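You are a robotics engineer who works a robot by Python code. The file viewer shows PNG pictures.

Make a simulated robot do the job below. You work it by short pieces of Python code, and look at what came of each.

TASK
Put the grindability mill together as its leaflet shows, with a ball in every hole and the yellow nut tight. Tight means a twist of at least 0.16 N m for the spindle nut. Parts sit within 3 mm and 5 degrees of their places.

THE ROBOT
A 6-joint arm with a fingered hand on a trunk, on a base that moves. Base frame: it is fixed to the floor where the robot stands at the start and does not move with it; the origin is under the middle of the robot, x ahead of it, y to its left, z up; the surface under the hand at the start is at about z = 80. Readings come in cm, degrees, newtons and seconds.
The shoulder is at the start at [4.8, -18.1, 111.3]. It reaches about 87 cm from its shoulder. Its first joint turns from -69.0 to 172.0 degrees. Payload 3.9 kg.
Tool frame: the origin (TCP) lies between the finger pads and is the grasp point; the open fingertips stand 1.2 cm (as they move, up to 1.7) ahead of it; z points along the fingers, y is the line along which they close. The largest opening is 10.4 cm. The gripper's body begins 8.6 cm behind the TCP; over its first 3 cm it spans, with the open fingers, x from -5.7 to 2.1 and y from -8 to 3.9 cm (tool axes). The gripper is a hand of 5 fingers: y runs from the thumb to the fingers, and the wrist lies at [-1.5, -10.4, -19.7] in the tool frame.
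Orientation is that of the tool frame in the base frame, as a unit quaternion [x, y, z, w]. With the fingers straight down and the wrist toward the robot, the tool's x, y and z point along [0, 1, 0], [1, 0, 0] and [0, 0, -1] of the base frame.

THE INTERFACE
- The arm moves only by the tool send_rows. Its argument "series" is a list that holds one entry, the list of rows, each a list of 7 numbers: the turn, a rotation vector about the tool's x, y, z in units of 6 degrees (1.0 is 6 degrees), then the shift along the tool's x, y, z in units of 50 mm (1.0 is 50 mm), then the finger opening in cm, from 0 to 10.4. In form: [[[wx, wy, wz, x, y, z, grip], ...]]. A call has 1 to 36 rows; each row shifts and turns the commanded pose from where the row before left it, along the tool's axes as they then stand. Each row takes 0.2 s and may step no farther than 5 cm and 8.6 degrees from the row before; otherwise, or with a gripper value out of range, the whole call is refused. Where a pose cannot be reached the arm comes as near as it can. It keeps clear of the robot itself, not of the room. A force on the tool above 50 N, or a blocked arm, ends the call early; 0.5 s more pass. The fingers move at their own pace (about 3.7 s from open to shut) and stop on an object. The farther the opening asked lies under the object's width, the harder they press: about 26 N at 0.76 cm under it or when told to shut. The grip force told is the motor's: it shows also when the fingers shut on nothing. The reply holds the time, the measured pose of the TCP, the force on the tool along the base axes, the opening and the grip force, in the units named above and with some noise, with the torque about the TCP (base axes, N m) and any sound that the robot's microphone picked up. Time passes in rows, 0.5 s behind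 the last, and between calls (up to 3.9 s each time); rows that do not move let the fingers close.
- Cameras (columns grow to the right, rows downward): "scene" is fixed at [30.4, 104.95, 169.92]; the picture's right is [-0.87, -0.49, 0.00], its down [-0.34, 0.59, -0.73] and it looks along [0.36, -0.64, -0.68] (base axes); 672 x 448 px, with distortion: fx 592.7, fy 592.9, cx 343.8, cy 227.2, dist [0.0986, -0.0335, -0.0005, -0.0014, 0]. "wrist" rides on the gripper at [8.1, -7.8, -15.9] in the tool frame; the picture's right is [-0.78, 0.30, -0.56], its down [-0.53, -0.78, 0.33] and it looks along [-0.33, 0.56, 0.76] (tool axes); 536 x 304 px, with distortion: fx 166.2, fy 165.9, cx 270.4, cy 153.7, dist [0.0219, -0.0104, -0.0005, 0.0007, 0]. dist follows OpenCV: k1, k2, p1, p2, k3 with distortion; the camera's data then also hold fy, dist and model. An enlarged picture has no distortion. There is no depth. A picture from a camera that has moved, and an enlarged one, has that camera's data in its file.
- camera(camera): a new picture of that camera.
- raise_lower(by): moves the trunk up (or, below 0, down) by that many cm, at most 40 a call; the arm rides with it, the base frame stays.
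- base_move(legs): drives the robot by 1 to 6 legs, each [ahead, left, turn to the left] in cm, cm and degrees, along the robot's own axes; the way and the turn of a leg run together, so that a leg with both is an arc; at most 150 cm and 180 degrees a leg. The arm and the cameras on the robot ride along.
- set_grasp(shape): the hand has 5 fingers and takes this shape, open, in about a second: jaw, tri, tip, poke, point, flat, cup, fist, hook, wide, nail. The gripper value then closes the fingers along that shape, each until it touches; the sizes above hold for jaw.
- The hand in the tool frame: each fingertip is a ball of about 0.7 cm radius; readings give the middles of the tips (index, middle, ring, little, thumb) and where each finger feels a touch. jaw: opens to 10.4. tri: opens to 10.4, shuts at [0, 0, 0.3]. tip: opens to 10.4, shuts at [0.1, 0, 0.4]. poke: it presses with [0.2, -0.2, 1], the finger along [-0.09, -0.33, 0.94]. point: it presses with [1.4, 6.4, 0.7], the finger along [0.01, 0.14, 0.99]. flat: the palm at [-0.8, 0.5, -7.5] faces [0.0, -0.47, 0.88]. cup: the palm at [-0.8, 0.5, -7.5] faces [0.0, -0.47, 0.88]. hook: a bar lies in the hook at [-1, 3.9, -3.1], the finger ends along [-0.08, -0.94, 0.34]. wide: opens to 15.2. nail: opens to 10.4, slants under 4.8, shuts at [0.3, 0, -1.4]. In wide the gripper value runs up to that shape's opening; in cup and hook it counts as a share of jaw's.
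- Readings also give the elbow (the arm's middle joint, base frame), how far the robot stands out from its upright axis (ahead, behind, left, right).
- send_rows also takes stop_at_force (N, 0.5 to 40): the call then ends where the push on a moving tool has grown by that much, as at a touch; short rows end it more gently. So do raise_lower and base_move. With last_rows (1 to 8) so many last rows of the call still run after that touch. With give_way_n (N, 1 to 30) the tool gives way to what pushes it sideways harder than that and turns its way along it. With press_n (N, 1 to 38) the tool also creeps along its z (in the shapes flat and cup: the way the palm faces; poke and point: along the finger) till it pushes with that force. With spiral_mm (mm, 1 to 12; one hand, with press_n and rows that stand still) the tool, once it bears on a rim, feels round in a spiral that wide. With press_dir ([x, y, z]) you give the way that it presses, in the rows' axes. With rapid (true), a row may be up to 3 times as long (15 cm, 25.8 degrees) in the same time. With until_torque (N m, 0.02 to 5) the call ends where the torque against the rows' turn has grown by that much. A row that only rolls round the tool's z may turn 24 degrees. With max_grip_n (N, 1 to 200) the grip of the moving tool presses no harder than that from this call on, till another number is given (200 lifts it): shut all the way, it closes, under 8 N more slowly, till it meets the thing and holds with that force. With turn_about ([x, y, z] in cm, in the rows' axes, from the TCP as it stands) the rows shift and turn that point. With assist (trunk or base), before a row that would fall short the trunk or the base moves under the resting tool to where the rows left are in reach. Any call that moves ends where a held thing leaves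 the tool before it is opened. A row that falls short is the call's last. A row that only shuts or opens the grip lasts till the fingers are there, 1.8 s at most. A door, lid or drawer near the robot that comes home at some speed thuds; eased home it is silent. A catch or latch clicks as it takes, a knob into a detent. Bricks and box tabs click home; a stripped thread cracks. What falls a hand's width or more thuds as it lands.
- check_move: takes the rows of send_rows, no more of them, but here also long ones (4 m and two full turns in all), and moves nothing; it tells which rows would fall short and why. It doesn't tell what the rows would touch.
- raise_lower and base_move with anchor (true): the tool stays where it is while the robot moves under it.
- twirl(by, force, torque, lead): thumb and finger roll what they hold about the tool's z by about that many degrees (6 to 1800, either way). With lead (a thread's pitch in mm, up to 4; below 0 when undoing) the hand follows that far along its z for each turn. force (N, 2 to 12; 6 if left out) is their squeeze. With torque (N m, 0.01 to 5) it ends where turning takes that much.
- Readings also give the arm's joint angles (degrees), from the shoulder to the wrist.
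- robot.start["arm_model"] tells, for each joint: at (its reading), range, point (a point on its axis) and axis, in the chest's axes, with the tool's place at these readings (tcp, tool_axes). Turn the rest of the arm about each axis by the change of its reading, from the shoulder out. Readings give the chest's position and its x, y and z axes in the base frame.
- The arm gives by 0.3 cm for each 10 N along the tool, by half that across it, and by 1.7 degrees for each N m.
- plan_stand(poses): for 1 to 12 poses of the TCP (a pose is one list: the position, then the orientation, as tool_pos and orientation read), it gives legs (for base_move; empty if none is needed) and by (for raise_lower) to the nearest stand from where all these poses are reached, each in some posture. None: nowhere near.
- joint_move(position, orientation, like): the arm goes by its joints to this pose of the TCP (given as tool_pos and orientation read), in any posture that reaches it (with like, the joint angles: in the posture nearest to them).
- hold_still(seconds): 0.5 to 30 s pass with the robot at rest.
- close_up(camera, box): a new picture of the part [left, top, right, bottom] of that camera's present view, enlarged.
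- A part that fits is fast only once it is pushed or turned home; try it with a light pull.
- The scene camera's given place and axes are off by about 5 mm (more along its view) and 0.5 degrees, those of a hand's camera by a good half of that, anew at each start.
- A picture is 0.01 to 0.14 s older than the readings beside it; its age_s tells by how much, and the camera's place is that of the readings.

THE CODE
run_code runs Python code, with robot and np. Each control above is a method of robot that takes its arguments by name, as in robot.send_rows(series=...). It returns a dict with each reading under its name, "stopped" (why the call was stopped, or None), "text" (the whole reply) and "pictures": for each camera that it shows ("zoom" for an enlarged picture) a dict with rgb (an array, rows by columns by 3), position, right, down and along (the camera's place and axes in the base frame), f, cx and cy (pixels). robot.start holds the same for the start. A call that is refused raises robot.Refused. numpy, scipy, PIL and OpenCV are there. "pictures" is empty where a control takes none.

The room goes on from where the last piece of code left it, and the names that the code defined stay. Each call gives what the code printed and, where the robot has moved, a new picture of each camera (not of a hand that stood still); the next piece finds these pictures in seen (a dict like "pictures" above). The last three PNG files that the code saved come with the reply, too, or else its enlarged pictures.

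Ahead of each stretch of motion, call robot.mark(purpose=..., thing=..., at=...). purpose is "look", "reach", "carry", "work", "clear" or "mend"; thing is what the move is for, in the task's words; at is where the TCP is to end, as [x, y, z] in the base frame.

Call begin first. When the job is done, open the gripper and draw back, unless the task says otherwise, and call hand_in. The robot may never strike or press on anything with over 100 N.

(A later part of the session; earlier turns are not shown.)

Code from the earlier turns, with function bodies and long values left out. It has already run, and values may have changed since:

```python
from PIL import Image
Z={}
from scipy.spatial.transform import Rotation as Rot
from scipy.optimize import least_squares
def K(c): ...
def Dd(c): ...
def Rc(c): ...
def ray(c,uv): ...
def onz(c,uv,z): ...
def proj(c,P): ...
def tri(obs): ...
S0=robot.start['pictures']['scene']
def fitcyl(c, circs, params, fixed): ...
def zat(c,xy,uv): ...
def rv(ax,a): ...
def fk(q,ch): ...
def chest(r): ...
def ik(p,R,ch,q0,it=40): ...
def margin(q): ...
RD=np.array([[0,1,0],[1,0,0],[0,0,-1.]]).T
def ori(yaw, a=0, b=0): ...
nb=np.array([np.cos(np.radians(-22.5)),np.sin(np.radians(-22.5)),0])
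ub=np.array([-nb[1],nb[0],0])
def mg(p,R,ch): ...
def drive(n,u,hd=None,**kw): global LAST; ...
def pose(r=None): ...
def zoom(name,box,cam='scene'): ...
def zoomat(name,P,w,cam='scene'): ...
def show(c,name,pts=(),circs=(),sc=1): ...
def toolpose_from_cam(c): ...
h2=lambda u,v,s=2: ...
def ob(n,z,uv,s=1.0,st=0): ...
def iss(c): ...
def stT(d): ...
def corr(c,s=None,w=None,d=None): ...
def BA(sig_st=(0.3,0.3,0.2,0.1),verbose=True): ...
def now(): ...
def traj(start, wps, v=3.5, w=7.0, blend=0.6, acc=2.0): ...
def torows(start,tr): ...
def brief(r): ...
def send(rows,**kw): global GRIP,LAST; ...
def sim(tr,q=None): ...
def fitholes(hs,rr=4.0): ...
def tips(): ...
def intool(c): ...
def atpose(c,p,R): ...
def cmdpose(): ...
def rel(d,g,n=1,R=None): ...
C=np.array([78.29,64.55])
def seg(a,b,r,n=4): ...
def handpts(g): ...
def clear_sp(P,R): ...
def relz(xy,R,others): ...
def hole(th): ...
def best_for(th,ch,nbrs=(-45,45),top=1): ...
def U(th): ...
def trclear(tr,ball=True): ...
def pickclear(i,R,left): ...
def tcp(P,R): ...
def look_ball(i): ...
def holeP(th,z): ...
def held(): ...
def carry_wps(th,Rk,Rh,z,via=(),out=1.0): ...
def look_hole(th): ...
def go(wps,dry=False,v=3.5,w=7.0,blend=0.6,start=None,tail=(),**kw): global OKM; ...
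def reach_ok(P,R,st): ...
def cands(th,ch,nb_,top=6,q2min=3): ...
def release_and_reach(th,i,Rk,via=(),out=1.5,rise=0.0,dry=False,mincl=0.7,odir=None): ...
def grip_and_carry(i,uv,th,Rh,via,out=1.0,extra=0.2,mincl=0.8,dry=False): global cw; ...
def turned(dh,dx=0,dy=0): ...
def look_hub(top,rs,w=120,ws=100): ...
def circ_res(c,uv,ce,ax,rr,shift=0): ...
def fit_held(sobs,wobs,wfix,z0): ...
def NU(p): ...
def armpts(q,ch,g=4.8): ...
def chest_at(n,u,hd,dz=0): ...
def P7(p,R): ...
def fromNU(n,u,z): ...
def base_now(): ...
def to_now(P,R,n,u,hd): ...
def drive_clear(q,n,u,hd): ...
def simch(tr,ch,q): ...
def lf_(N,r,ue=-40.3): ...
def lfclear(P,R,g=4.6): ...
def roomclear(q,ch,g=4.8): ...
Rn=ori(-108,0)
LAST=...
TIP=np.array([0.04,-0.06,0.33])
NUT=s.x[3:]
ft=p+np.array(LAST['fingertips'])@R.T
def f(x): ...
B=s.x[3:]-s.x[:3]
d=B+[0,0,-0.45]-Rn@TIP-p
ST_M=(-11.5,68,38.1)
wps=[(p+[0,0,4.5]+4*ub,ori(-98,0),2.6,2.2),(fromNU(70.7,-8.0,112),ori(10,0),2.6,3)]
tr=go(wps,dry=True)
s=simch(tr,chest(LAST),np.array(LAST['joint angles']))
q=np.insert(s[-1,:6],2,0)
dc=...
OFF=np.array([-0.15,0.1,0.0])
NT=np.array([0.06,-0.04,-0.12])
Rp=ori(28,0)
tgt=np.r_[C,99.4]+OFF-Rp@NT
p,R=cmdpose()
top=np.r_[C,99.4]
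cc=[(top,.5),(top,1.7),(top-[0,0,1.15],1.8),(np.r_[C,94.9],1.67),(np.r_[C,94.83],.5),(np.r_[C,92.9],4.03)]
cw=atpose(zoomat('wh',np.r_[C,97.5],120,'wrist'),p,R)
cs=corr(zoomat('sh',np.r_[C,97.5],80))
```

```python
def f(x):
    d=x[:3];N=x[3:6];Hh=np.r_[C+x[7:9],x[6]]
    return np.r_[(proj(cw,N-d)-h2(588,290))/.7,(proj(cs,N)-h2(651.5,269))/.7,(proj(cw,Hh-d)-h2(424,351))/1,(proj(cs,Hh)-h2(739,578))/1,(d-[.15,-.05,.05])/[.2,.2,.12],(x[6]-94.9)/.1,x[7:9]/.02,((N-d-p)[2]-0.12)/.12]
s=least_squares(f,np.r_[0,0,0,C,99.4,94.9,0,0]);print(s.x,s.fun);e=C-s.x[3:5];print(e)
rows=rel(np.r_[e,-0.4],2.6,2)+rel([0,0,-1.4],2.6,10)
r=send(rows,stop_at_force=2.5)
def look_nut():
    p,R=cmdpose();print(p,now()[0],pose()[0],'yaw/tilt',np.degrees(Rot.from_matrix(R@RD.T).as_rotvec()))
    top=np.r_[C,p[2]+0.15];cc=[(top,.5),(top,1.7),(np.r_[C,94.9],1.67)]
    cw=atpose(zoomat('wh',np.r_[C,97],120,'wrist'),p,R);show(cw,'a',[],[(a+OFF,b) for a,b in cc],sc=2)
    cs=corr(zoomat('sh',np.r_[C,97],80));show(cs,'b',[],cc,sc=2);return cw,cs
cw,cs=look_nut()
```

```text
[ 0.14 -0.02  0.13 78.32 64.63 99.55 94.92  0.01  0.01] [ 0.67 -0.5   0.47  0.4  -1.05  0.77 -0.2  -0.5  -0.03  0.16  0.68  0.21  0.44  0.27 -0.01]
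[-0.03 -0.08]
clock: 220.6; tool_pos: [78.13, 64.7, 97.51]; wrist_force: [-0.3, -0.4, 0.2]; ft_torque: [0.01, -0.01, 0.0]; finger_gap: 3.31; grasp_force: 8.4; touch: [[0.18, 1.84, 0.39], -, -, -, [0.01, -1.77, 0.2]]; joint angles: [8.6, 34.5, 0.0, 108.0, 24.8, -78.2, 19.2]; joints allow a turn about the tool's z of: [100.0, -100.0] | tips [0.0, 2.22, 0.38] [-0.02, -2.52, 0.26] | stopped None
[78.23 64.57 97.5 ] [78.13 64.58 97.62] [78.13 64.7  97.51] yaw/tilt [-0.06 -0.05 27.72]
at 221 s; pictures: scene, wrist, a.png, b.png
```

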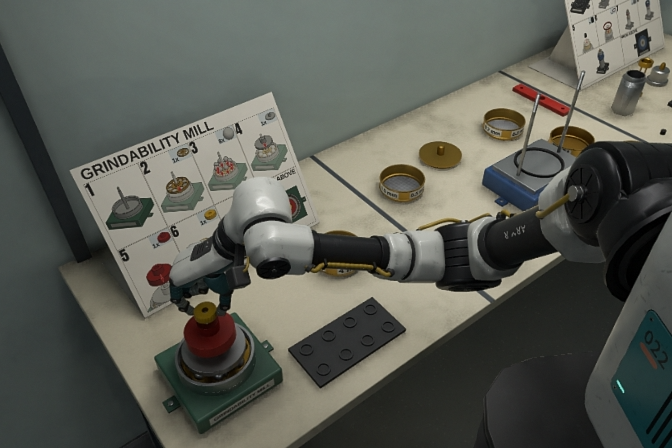

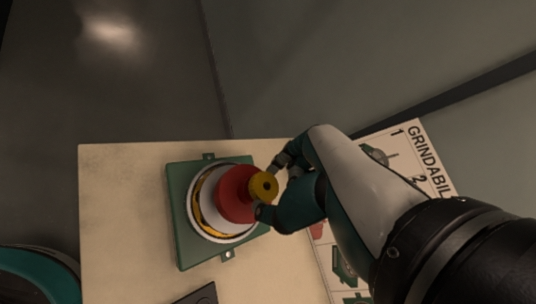

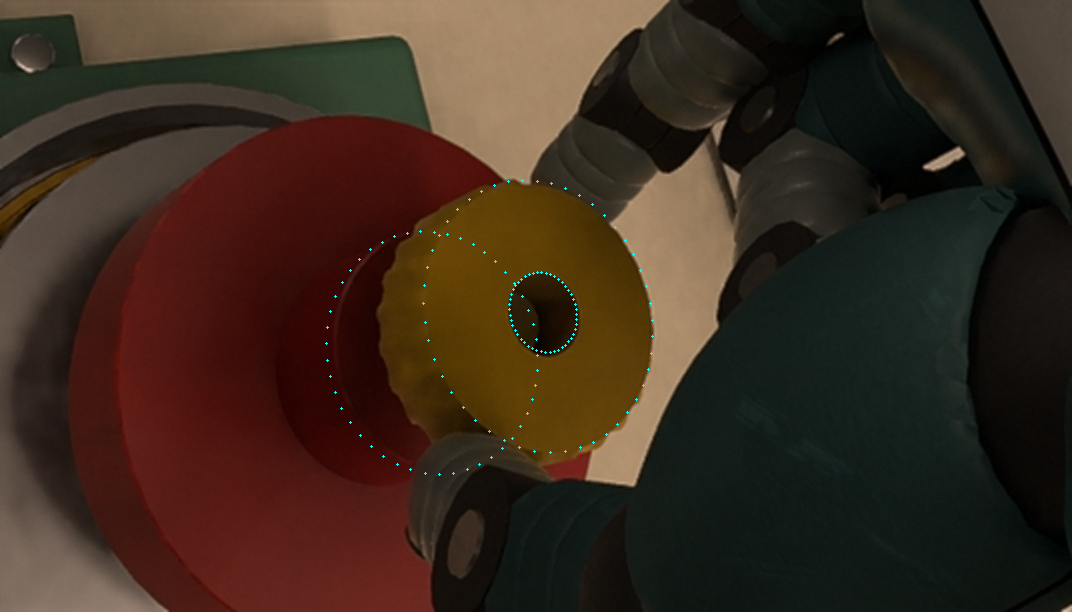

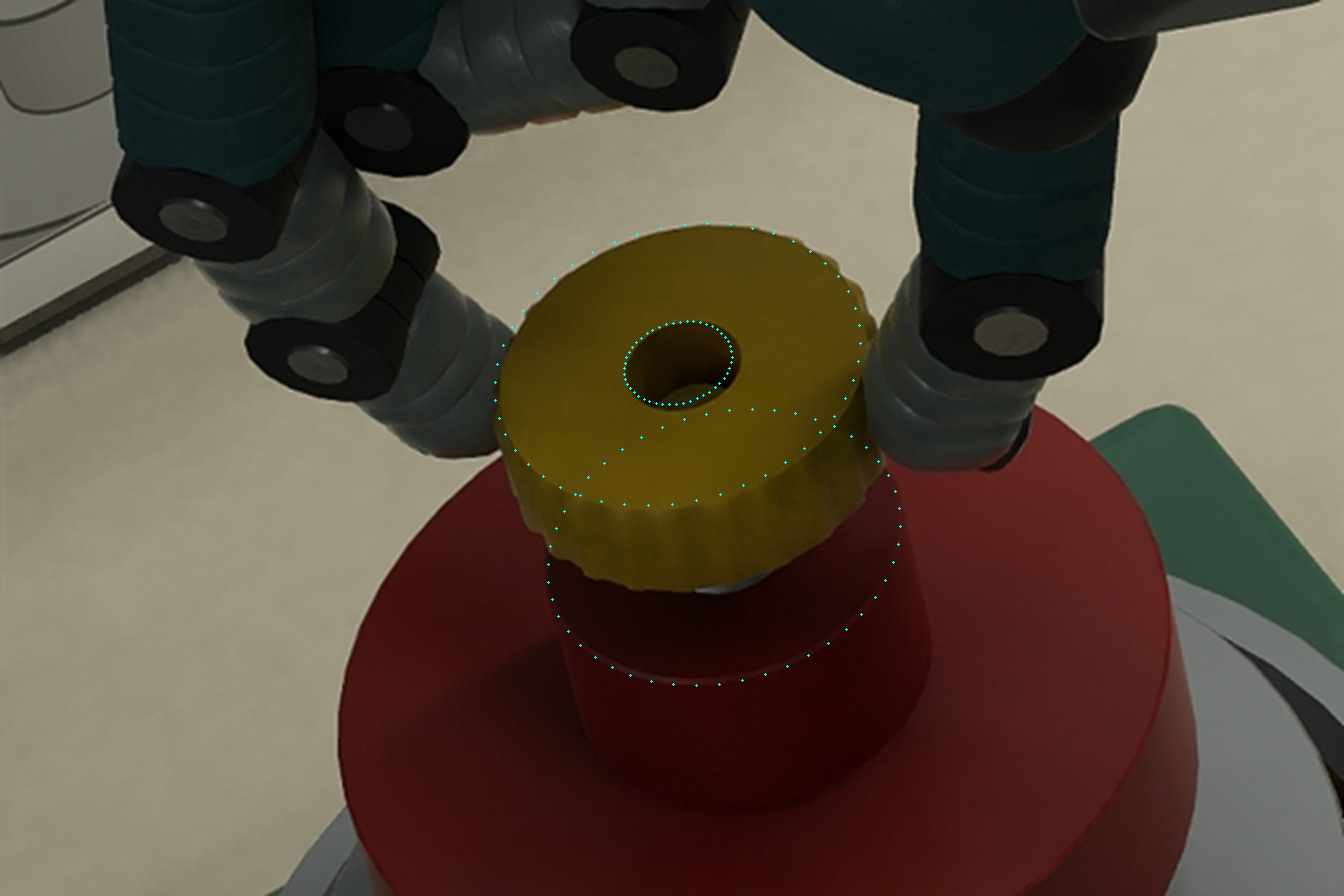

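```python
r=send(rel([0,0,-1.1],2.6,10),stop_at_force=2.5)
cw,cs=look_nut()
```

```text
clock: 222.1; tool_pos: [78.13, 64.63, 97.33]; wrist_force: [1.5, 0.5, 0.6]; ft_torque: [0.02, -0.02, -0.01]; finger_gap: 3.29; grasp_force: 7.6; touch: [[0.15, 1.73, 0.41], -, -, -, [-0.01, -1.77, 0.19]]; joint angles: [8.4, 34.4, 0.0, 107.9, 24.6, -77.8, 19.2]; joints allow a turn about the tool's z of: [100.0, -100.0]; stopped in row 5: the force on the tool changed by as much as was asked; the commanded pose now lies on the row's line, as far along as the tool got | tips [0.0, 2.22, 0.38] [-0.02, -2.52, 0.26] | stopped stopped in row 5: the force on the tool changed by as much as was asked; the commanded pose now lies on the row's line, as far along as the tool got
[78.23 64.56 97.29] [78.08 64.52 97.36] [78.13 64.63 97.33] yaw/tilt [-0.24 -0.07 27.71]
at 222 s; pictures: scene, wrist, a.png, b.png
```

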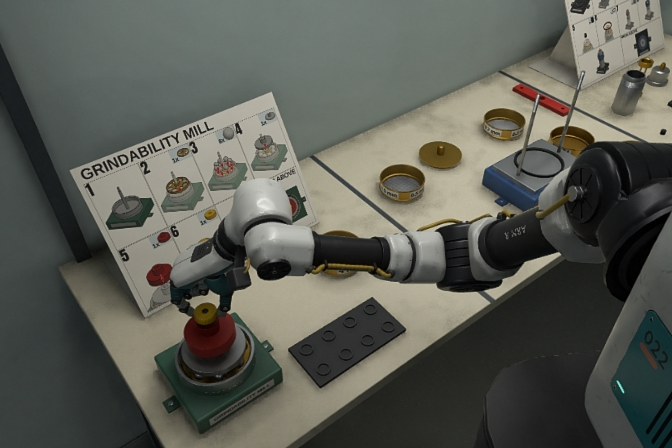

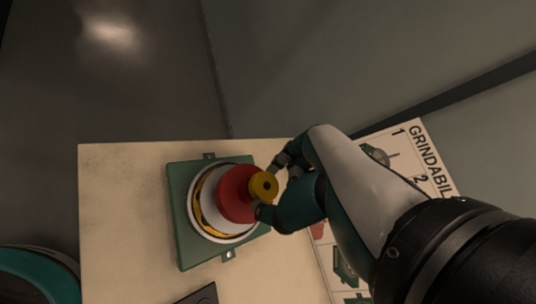

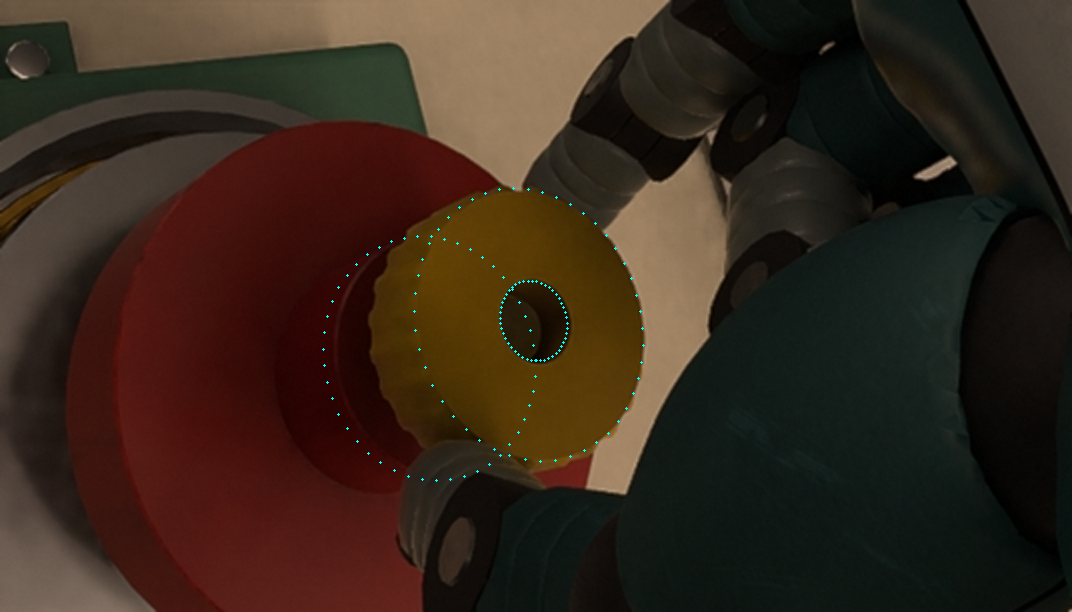

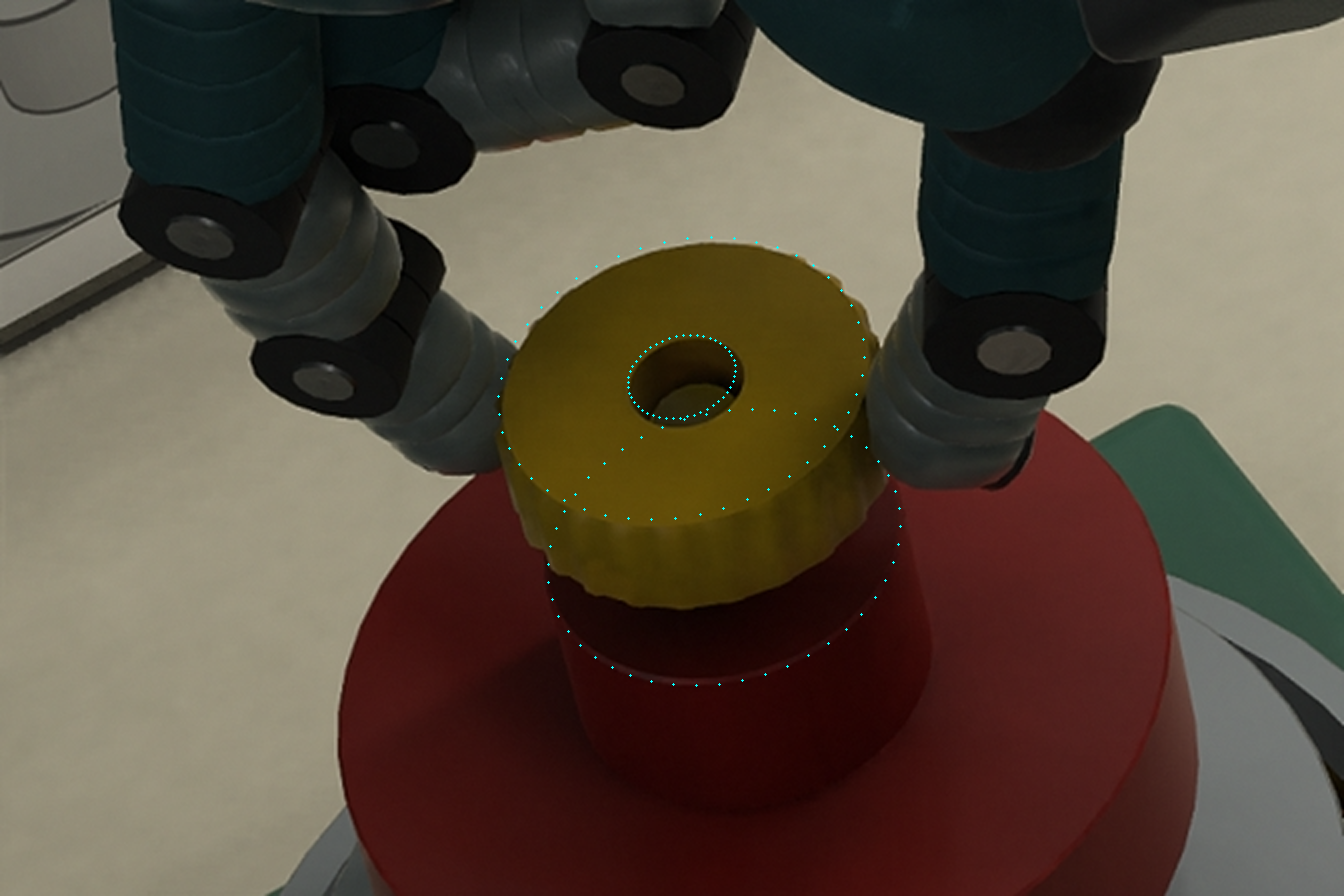

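```python
print(zat(cs,C,h2(686,382)))
robot.mark(purpose='work',thing='yellow nut',at=[78.2,64.56,96.45])
LAST=robot.twirl(by=360,force=6,torque=0.22,lead=2.0);print(LAST['text'])
GRIP=LAST['finger_gap']
cw,cs=look_nut()
```

```text
(97.35, array([-1.53,  0.39]))
clock: 240.7
tool_pos: [78.03, 64.66, 97.19]
orientation: [0.516, 0.856, -0.001, 0.001]
wrist_force: [-0.2, 0.1, 0.6]
ft_torque: [0.01, 0.04, 0.0]
finger_gap: 3.97
grasp_force: 0.1
shape: tip
fingertips: [[0.78, 2.61, 0.43], [-0.92, -0.3, -5.23], [-2.46, -0.5, -5.85], [-3.61, -0.62, -6.54], [-0.76, -2.58, 0.31]]
joint angles: [8.3, 34.2, 0.0, 107.6, 24.4, -77.5, 19.0]
elbow: [44.17, 42.9, 106.34]
trunk travel left (down, up): [-43.3, 2.4]
robot x, y, heading: [15.81, 67.54, 37.3]
stands out: [53.0, 31.8, 29.3, 46.4]
chest position: [13.59, 65.03, 132.94]
chest axes: [[0.7935, 0.6086, -0.0026], [-0.6085, 0.7935, 0.0033], [0.004, -0.001, 1.0]]
fingers rolled: 358.0
strokes: 9
[78.2  64.53 97.08] [78.13 64.55 97.07] [78.03 64.66 97.19] yaw/tilt [-0.26 -0.01 27.73]
at 241 s; pictures: scene, wrist, a.png, b.png
```

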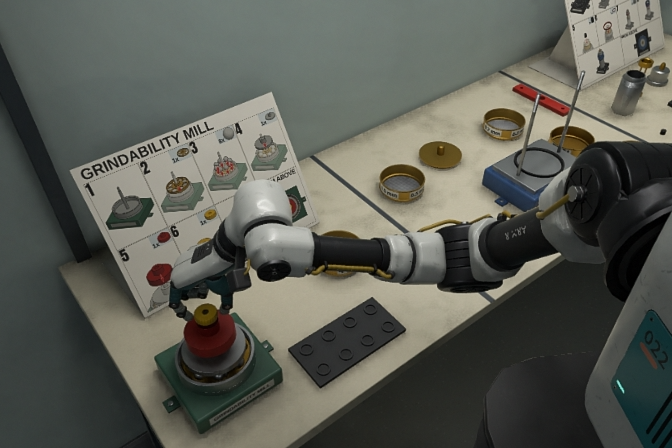

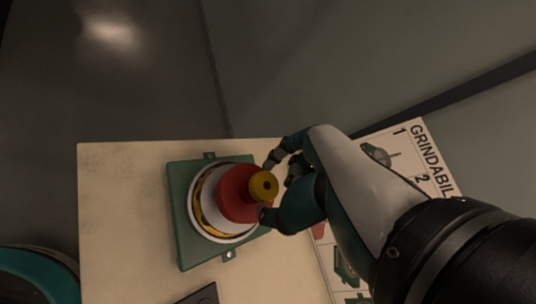

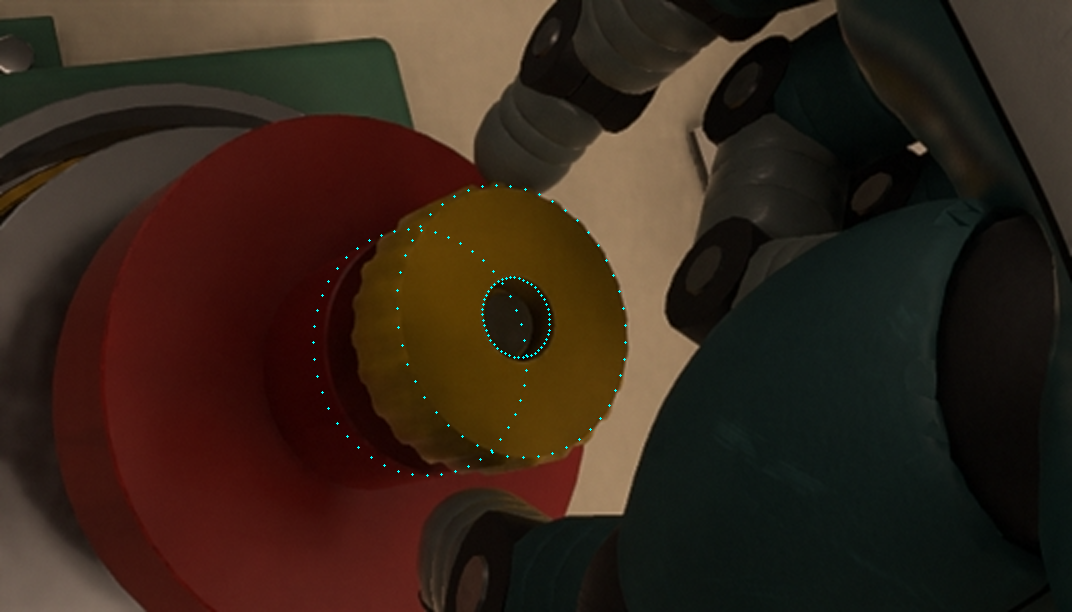

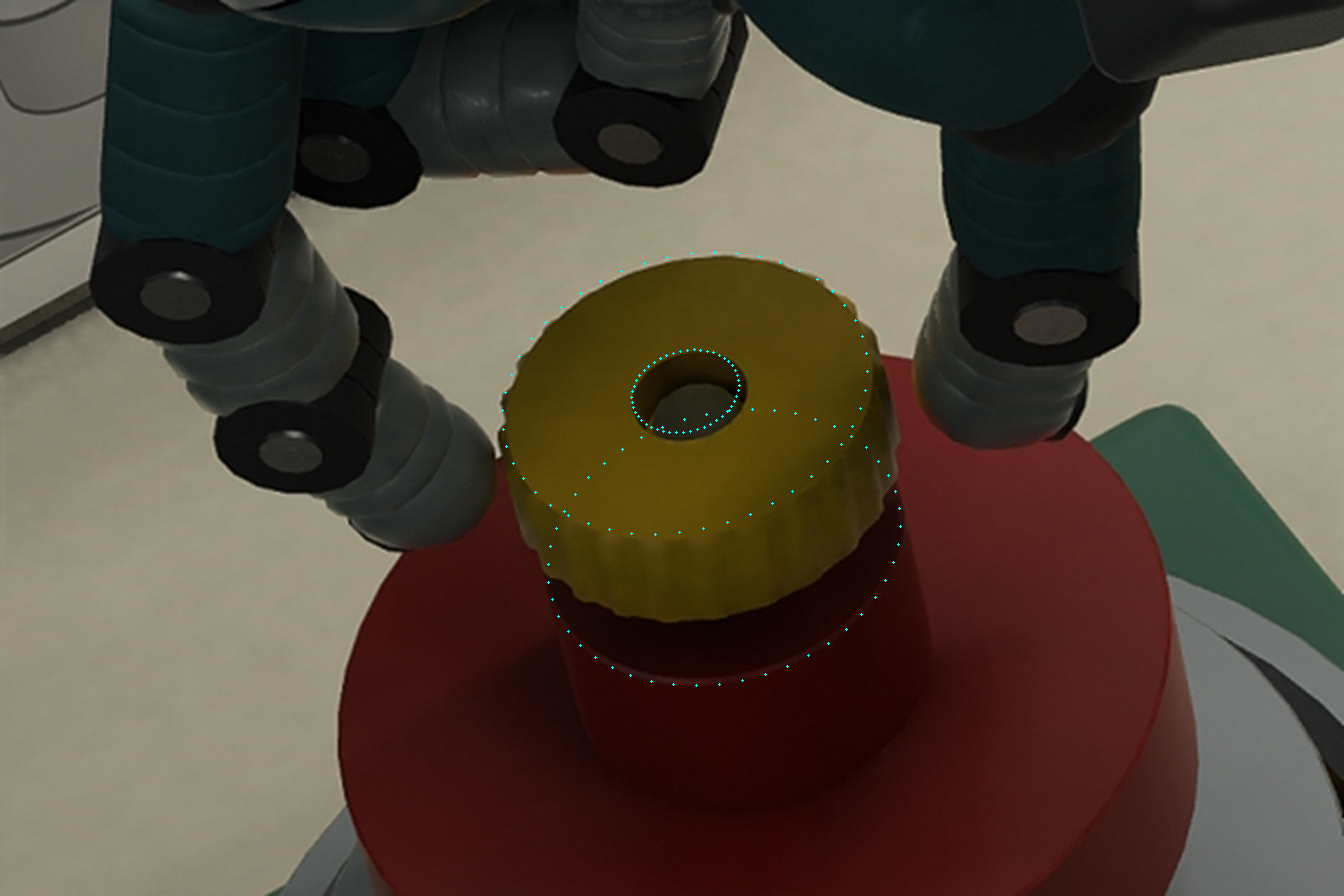

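```python
print(zat(cs,C,h2(689,395)))
LAST=robot.twirl(by=1500,force=6,torque=0.22,lead=1.9);brief(LAST)
GRIP=LAST['finger_gap']
cw,cs=look_nut()
```

```text
(97.15, array([-1.39,  0.35]))
clock: 304.5; tool_pos: [77.7, 62.04, 96.55]; wrist_force: [-1.3, -1.1, 0.3]; mean force: [0.59, -2.31, 0.16]; ft_torque: [0.03, 0.0, -0.03]; finger_gap: 0.0; grasp_force: 9.6; joint angles: [4.0, 35.2, 0.0, 109.5, 17.2, -77.5, 32.8]; fingers rolled: 927.0; strokes: 20; stopped: the grip shut on nothing | tips [0.2, 0.3, 0.4] [-0.07, -0.69, 0.33] | stopped the grip shut on nothing
[77.78 62.09 96.48] [77.75 62.03 96.49] [77.7  62.04 96.55] yaw/tilt [ 0.54 -0.79 15.22]
at 304 s; pictures: scene, wrist, a.png, b.png
```

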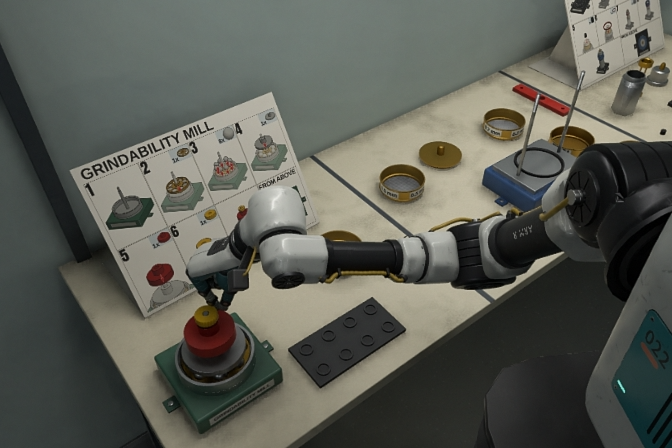

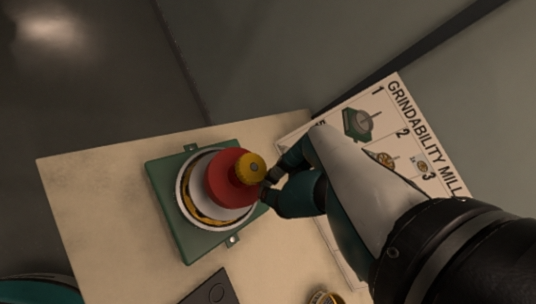

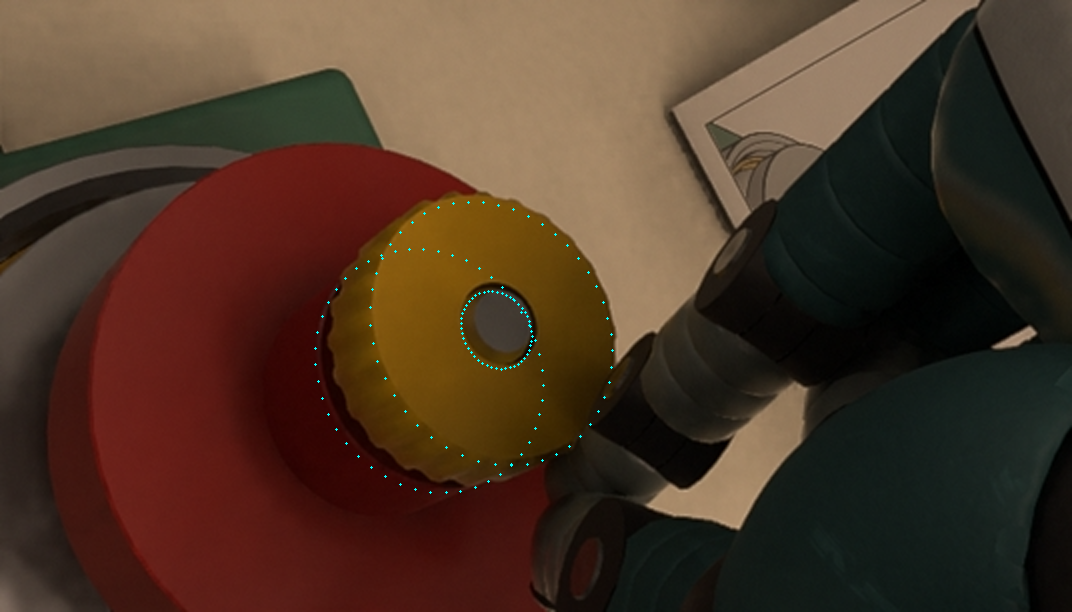

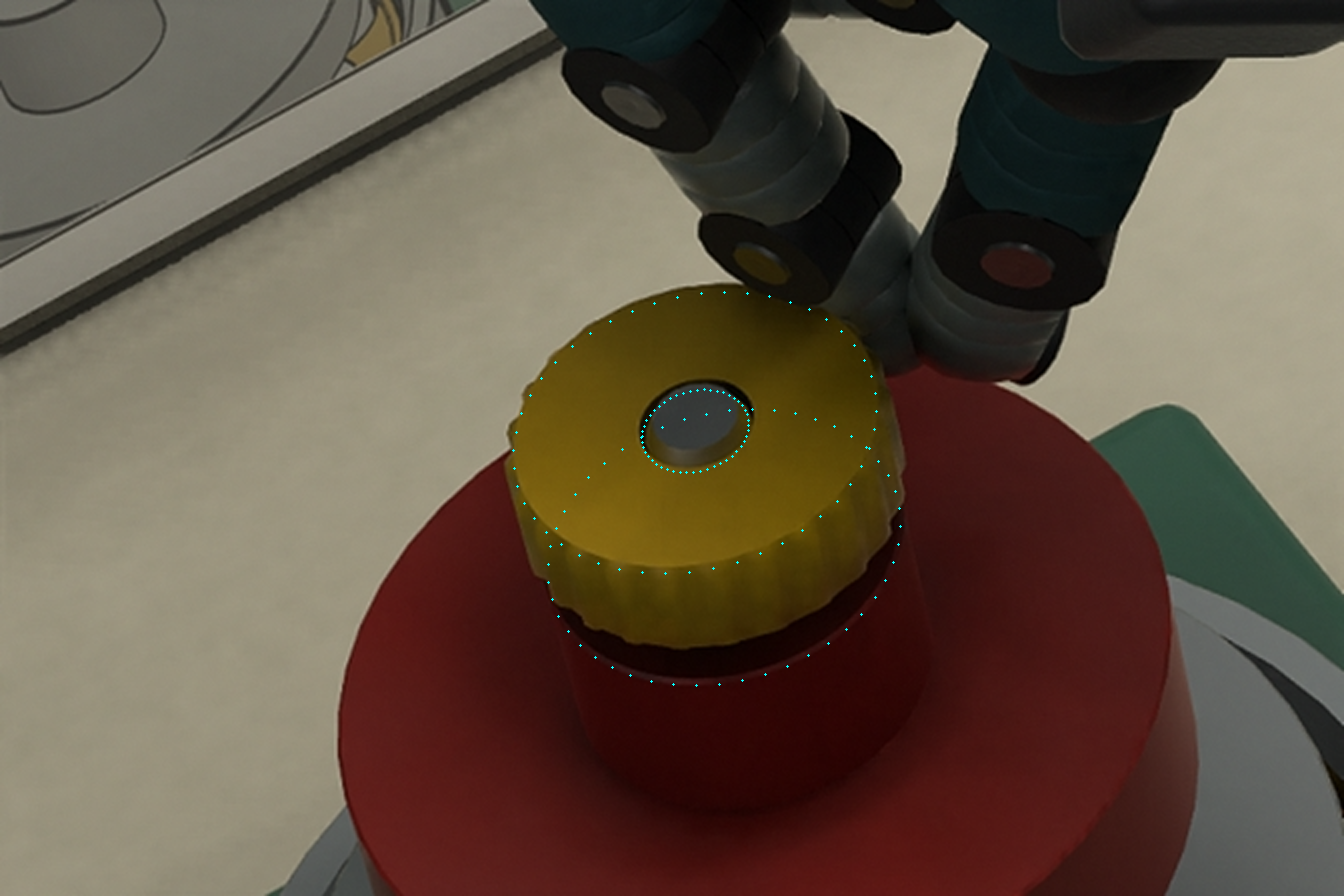

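```python
print(LAST['text']);print(zat(cs,C,h2(697,424.5)))
p,R=cmdpose();B=onz(cw,h2(498,325),96.68);print(B)
Rq=ori(35,0);TIP3=np.array([0.0,0.08,0.33]);tgt=np.r_[78.18,64.6,96.68-0.55]-Rq@TIP3
robot.mark(purpose='mend',thing='yellow nut',at=tgt.round(1).tolist())
send(rel(-1.1*R[:,0],1.5,2),max_grip_n=20)
LAST=robot.set_grasp(shape='tri');GRIP=10.4
go([(tgt,Rq,7.5,0.8)],w=4,tail=rel([0,0,0],4.8))
cw,cs=look_nut();print(LAST['fingertips'])
```

```text
clock: 304.5
tool_pos: [77.7, 62.04, 96.55]
orientation: [0.608, 0.794, 0.009, 0.002]
wrist_force: [-1.3, -1.1, 0.3]
mean force: [0.59, -2.31, 0.16]
ft_torque: [0.03, 0.0, -0.03]
finger_gap: 0.0
grasp_force: 9.6
shape: tip
fingertips: [[0.2, 0.3, 0.4], [-0.76, -0.32, -5.8], [-2.48, -0.49, -6.47], [-3.67, -0.62, -7.02], [-0.07, -0.69, 0.33]]
joint angles: [4.0, 35.2, 0.0, 109.5, 17.2, -77.5, 32.8]
elbow: [43.13, 41.27, 106.08]
trunk travel left (down, up): [-43.3, 2.4]
robot x, y, heading: [15.81, 67.55, 37.3]
stands out: [50.3, 31.8, 29.3, 48.4]
chest position: [13.54, 64.98, 132.94]
chest axes: [[0.7934, 0.6086, -0.002], [-0.6086, 0.7934, 0.0034], [0.0037, -0.0014, 1.0]]
fingers rolled: 927.0
strokes: 20
stopped: the grip shut on nothing
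(96.71, array([-1.64,  0.42]))
[78.17 64.68 96.68]
clock: 305.5; tool_pos: [78.02, 60.95, 96.49]; wrist_force: [-0.6, 0.8, -0.1]; ft_torque: [0.0, -0.01, -0.03]; finger_gap: 1.6; grasp_force: 0.0; joint angles: [2.4, 38.2, 0.0, 109.6, 19.4, -75.8, 34.3]; joints allow a turn about the tool's z of: [90.0, -110.0] | tips [0.13, 1.47, 0.41] [0.04, -1.5, 0.33] | stopped None
clock: 310.0; tool_pos: [77.95, 64.52, 96.6]; wrist_force: [0.1, 0.3, -0.2]; ft_torque: [0.0, 0.02, -0.01]; finger_gap: 4.78; grasp_force: 0.0; joint angles: [7.1, 37.7, 0.0, 106.8, 32.1, -73.8, 12.9]; joints allow a turn about the tool's z of: [110.0, -90.0] | tips [0.9, 3.12, 0.33] [0.02, -3.22, 0.33] | stopped None
[77.99 64.51 96.49] [78.04 64.4  96.54] [77.95 64.52 96.6 ] yaw/tilt [ 0.39  0.15 35.19]
[[0.9, 3.12, 0.33], [-0.81, 3.11, 0.39], [-2.54, -0.68, -5.61], [-3.62, -0.83, -6.22], [0.02, -3.22, 0.33]]
at 310 s; pictures: scene, wrist, a.png, b.png
```

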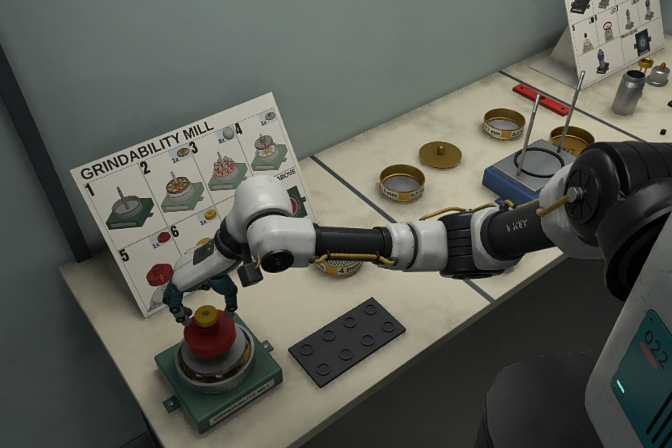

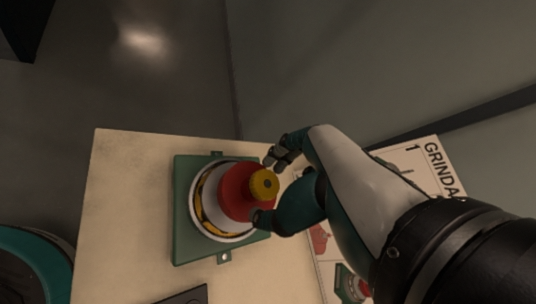

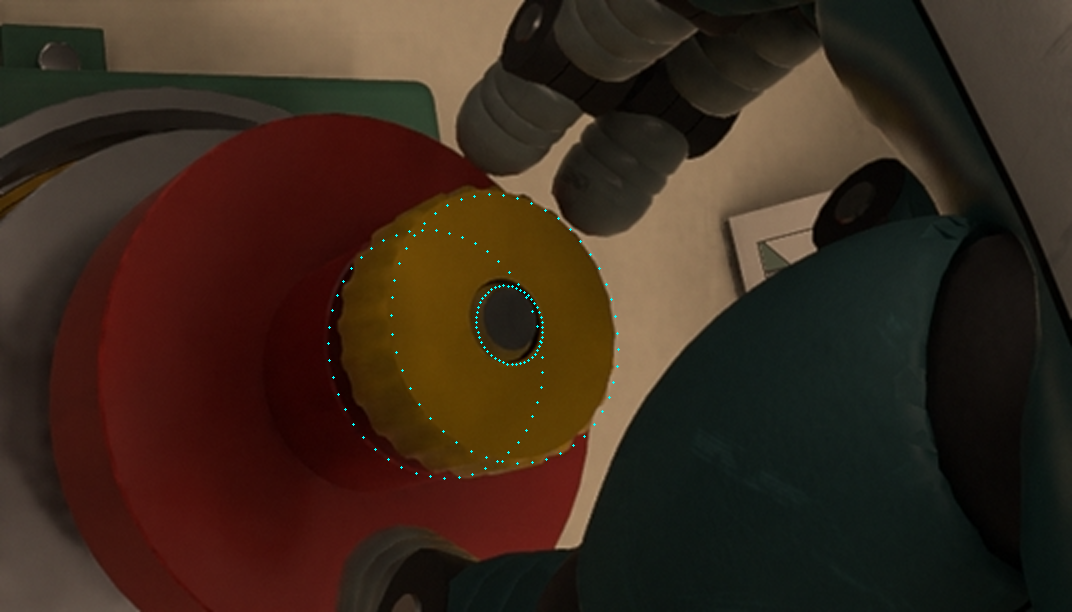

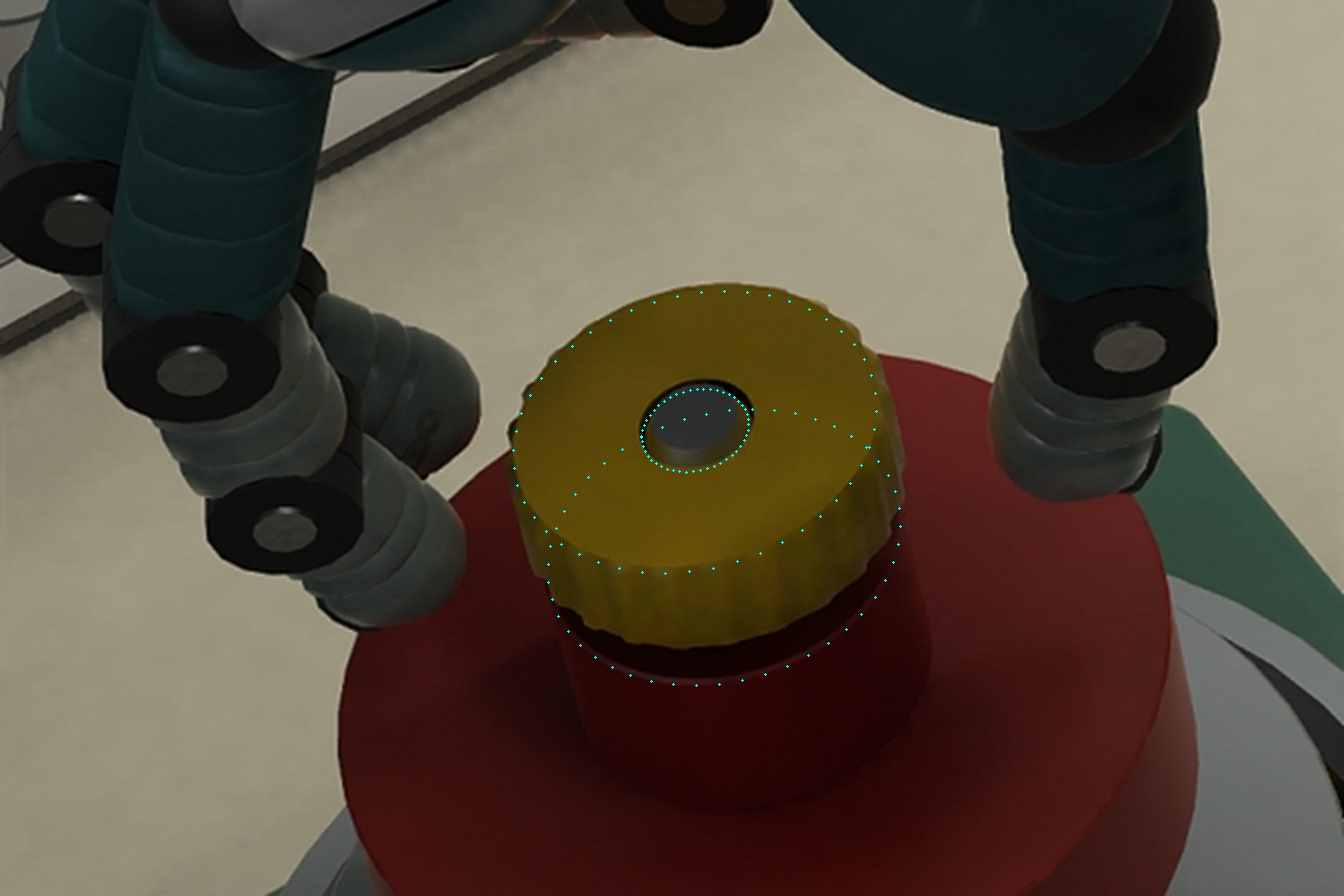

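```python
p,R=cmdpose();B=onz(cw,h2(504,320),96.68);t=R.T@(B-p);print(t)
d=R@[t[0]-0.02,t[1]-0.03,0];Z['pre']=Z['sh']
robot.mark(purpose='work',thing='yellow nut',at=(p+d).round(1).tolist())
send(rel(d,4.4)+rel([0,0,0],2.2,3),max_grip_n=20)
if LAST['grasp_force']>10 and LAST['finger_gap']>2.3:
    send([[0,0,2/6,0,0,0,2.2]]*30,until_torque=0.22);print(LAST['fingertips'])
cw,cs=look_nut()
```

```text
[ 0.14  0.2  -0.19]
clock: 311.9; tool_pos: [78.17, 64.67, 96.45]; wrist_force: [-0.8, -0.1, 0.2]; mean force: [-0.53, 0.25, -0.14]; ft_torque: [0.0, 0.0, -0.04]; finger_gap: 2.81; grasp_force: 20.1; touch: [[0.7, 1.57, 0.42], [-0.76, 1.75, 0.23], -, -, [0.07, -1.69, 0.33]]; joint angles: [7.5, 37.0, 0.0, 106.5, 31.7, -74.1, 12.6]; joints allow a turn about the tool's z of: [110.0, -90.0] | tips [0.93, 2.09, 0.41] [0.02, -2.22, 0.32] | stopped None
clock: 314.3; tool_pos: [77.98, 64.62, 96.64]; wrist_force: [-0.4, 0.9, -0.3]; ft_torque: [0.03, 0.01, 0.25]; finger_gap: 2.64; grasp_force: 16.5; touch: [[0.74, 1.61, 0.42], [-0.8, 1.58, 0.25], -, -, [-0.25, -1.7, 0.19]]; joint angles: [8.2, 31.7, 0.0, 107.2, 19.6, -78.2, 23.6]; joints allow a turn about the tool's z of: [100.0, -110.0]; stopped in row 8: the torque grew by the amount asked; the commanded pose is now the measured one | tips [0.93, 1.97, 0.37] [-0.35, -2.22, 0.15] | stopped stopped in row 8: the torque grew by the amount asked; the commanded pose is now the measured one
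[[0.93, 1.97, 0.37], [-0.88, 2.09, 0.28], [-2.51, -0.43, -6.59], [-3.66, -0.47, -6.96], [-0.35, -2.22, 0.15]]
[78.01 64.74 96.51] [78.07 64.79 96.39] [77.98 64.62 96.64] yaw/tilt [ 0.73 -0.01 22.28]
at 314 s; pictures: scene, wrist, a.png, b.png
```

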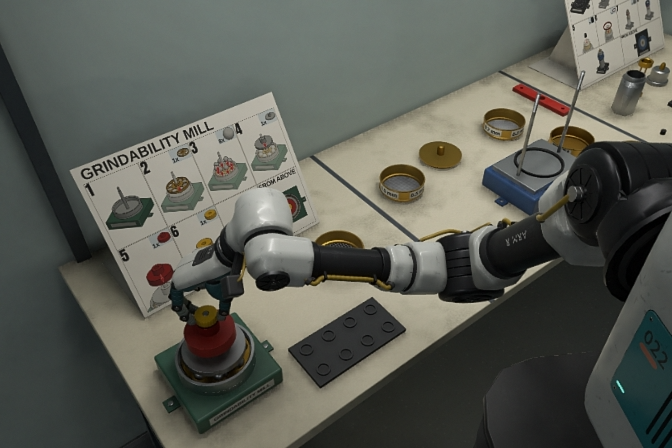

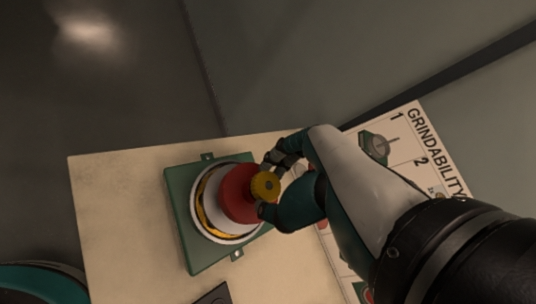

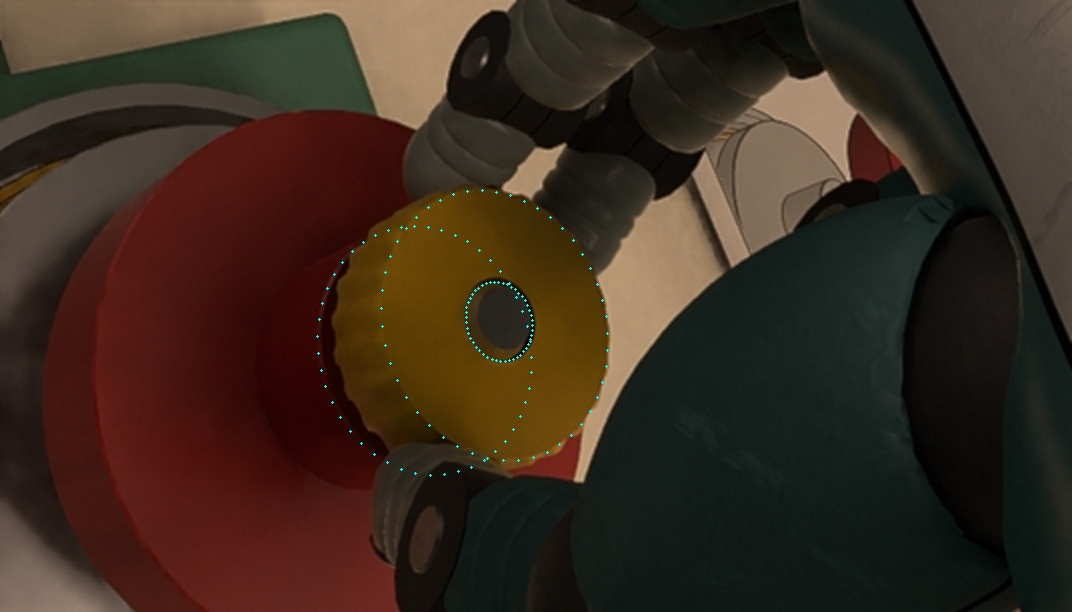

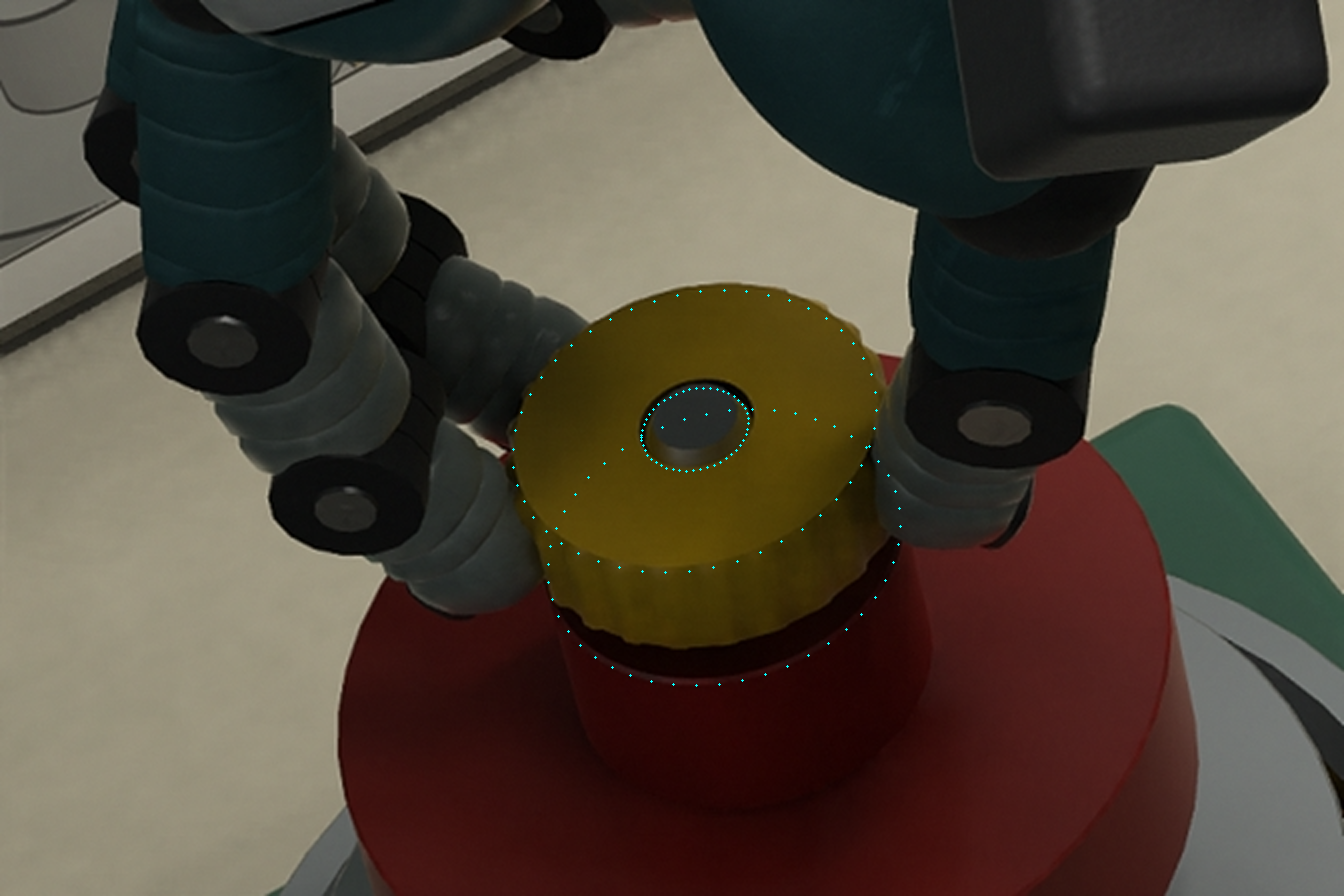

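```python
p,R=cmdpose();Pe=p+[0,0,13]-9*ub+2*nb
robot.mark(purpose='clear',thing='yellow nut',at=Pe.round(1).tolist())
send(rel([0,0,0],5.0))
go([(p+[0,0,3],R,5.5,1.5),(p+[0,0,6]-1*ub,R,6.5,2.5),(p+[0,0,13]-4*ub+3*nb,ori(18,0),8.0,2.5)])
show(corr(zoomat('sm',np.r_[C,90.5],140)),'a',[],[],sc=2)
a=robot.camera(camera='scene')['pictures']['scene']['rgb'].astype(int)
Image.fromarray(np.clip(np.abs(a-S0['rgb'].astype(int))*4,0,255).astype('uint8')).resize((1344,896)).save('b.png')
show(corr(zoomat('wm',np.r_[C,90],150,'wrist')),'c',[],[],sc=2)
```

```text
clock: 315.8; tool_pos: [77.96, 64.6, 96.68]; wrist_force: [0.0, -1.0, 0.0]; mean force: [-0.03, 0.33, 0.06]; ft_torque: [-0.01, -0.01, 0.0]; finger_gap: 5.01; grasp_force: 0.0; joint angles: [8.3, 31.6, 0.0, 107.2, 19.3, -78.5, 23.9]; joints allow a turn about the tool's z of: [100.0, -110.0] | tips [0.75, 3.24, 0.36] [0.07, -3.28, 0.35] | stopped None
clock: 318.6; tool_pos: [79.19, 59.8, 109.58]; wrist_force: [0.8, -0.2, 0.9]; ft_torque: [-0.01, -0.02, 0.02]; finger_gap: 7.75; grasp_force: 0.0; joint angles: [11.8, 55.6, 0.0, 116.9, 38.8, -87.4, 38.6]; joints allow a turn about the tool's z of: [50.0, -90.0] | tips [0.93, 4.71, 0.39] [0.0, -4.82, 0.27] | stopped None
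at 319 s; pictures: scene, wrist, a.png, b.png, c.png
```

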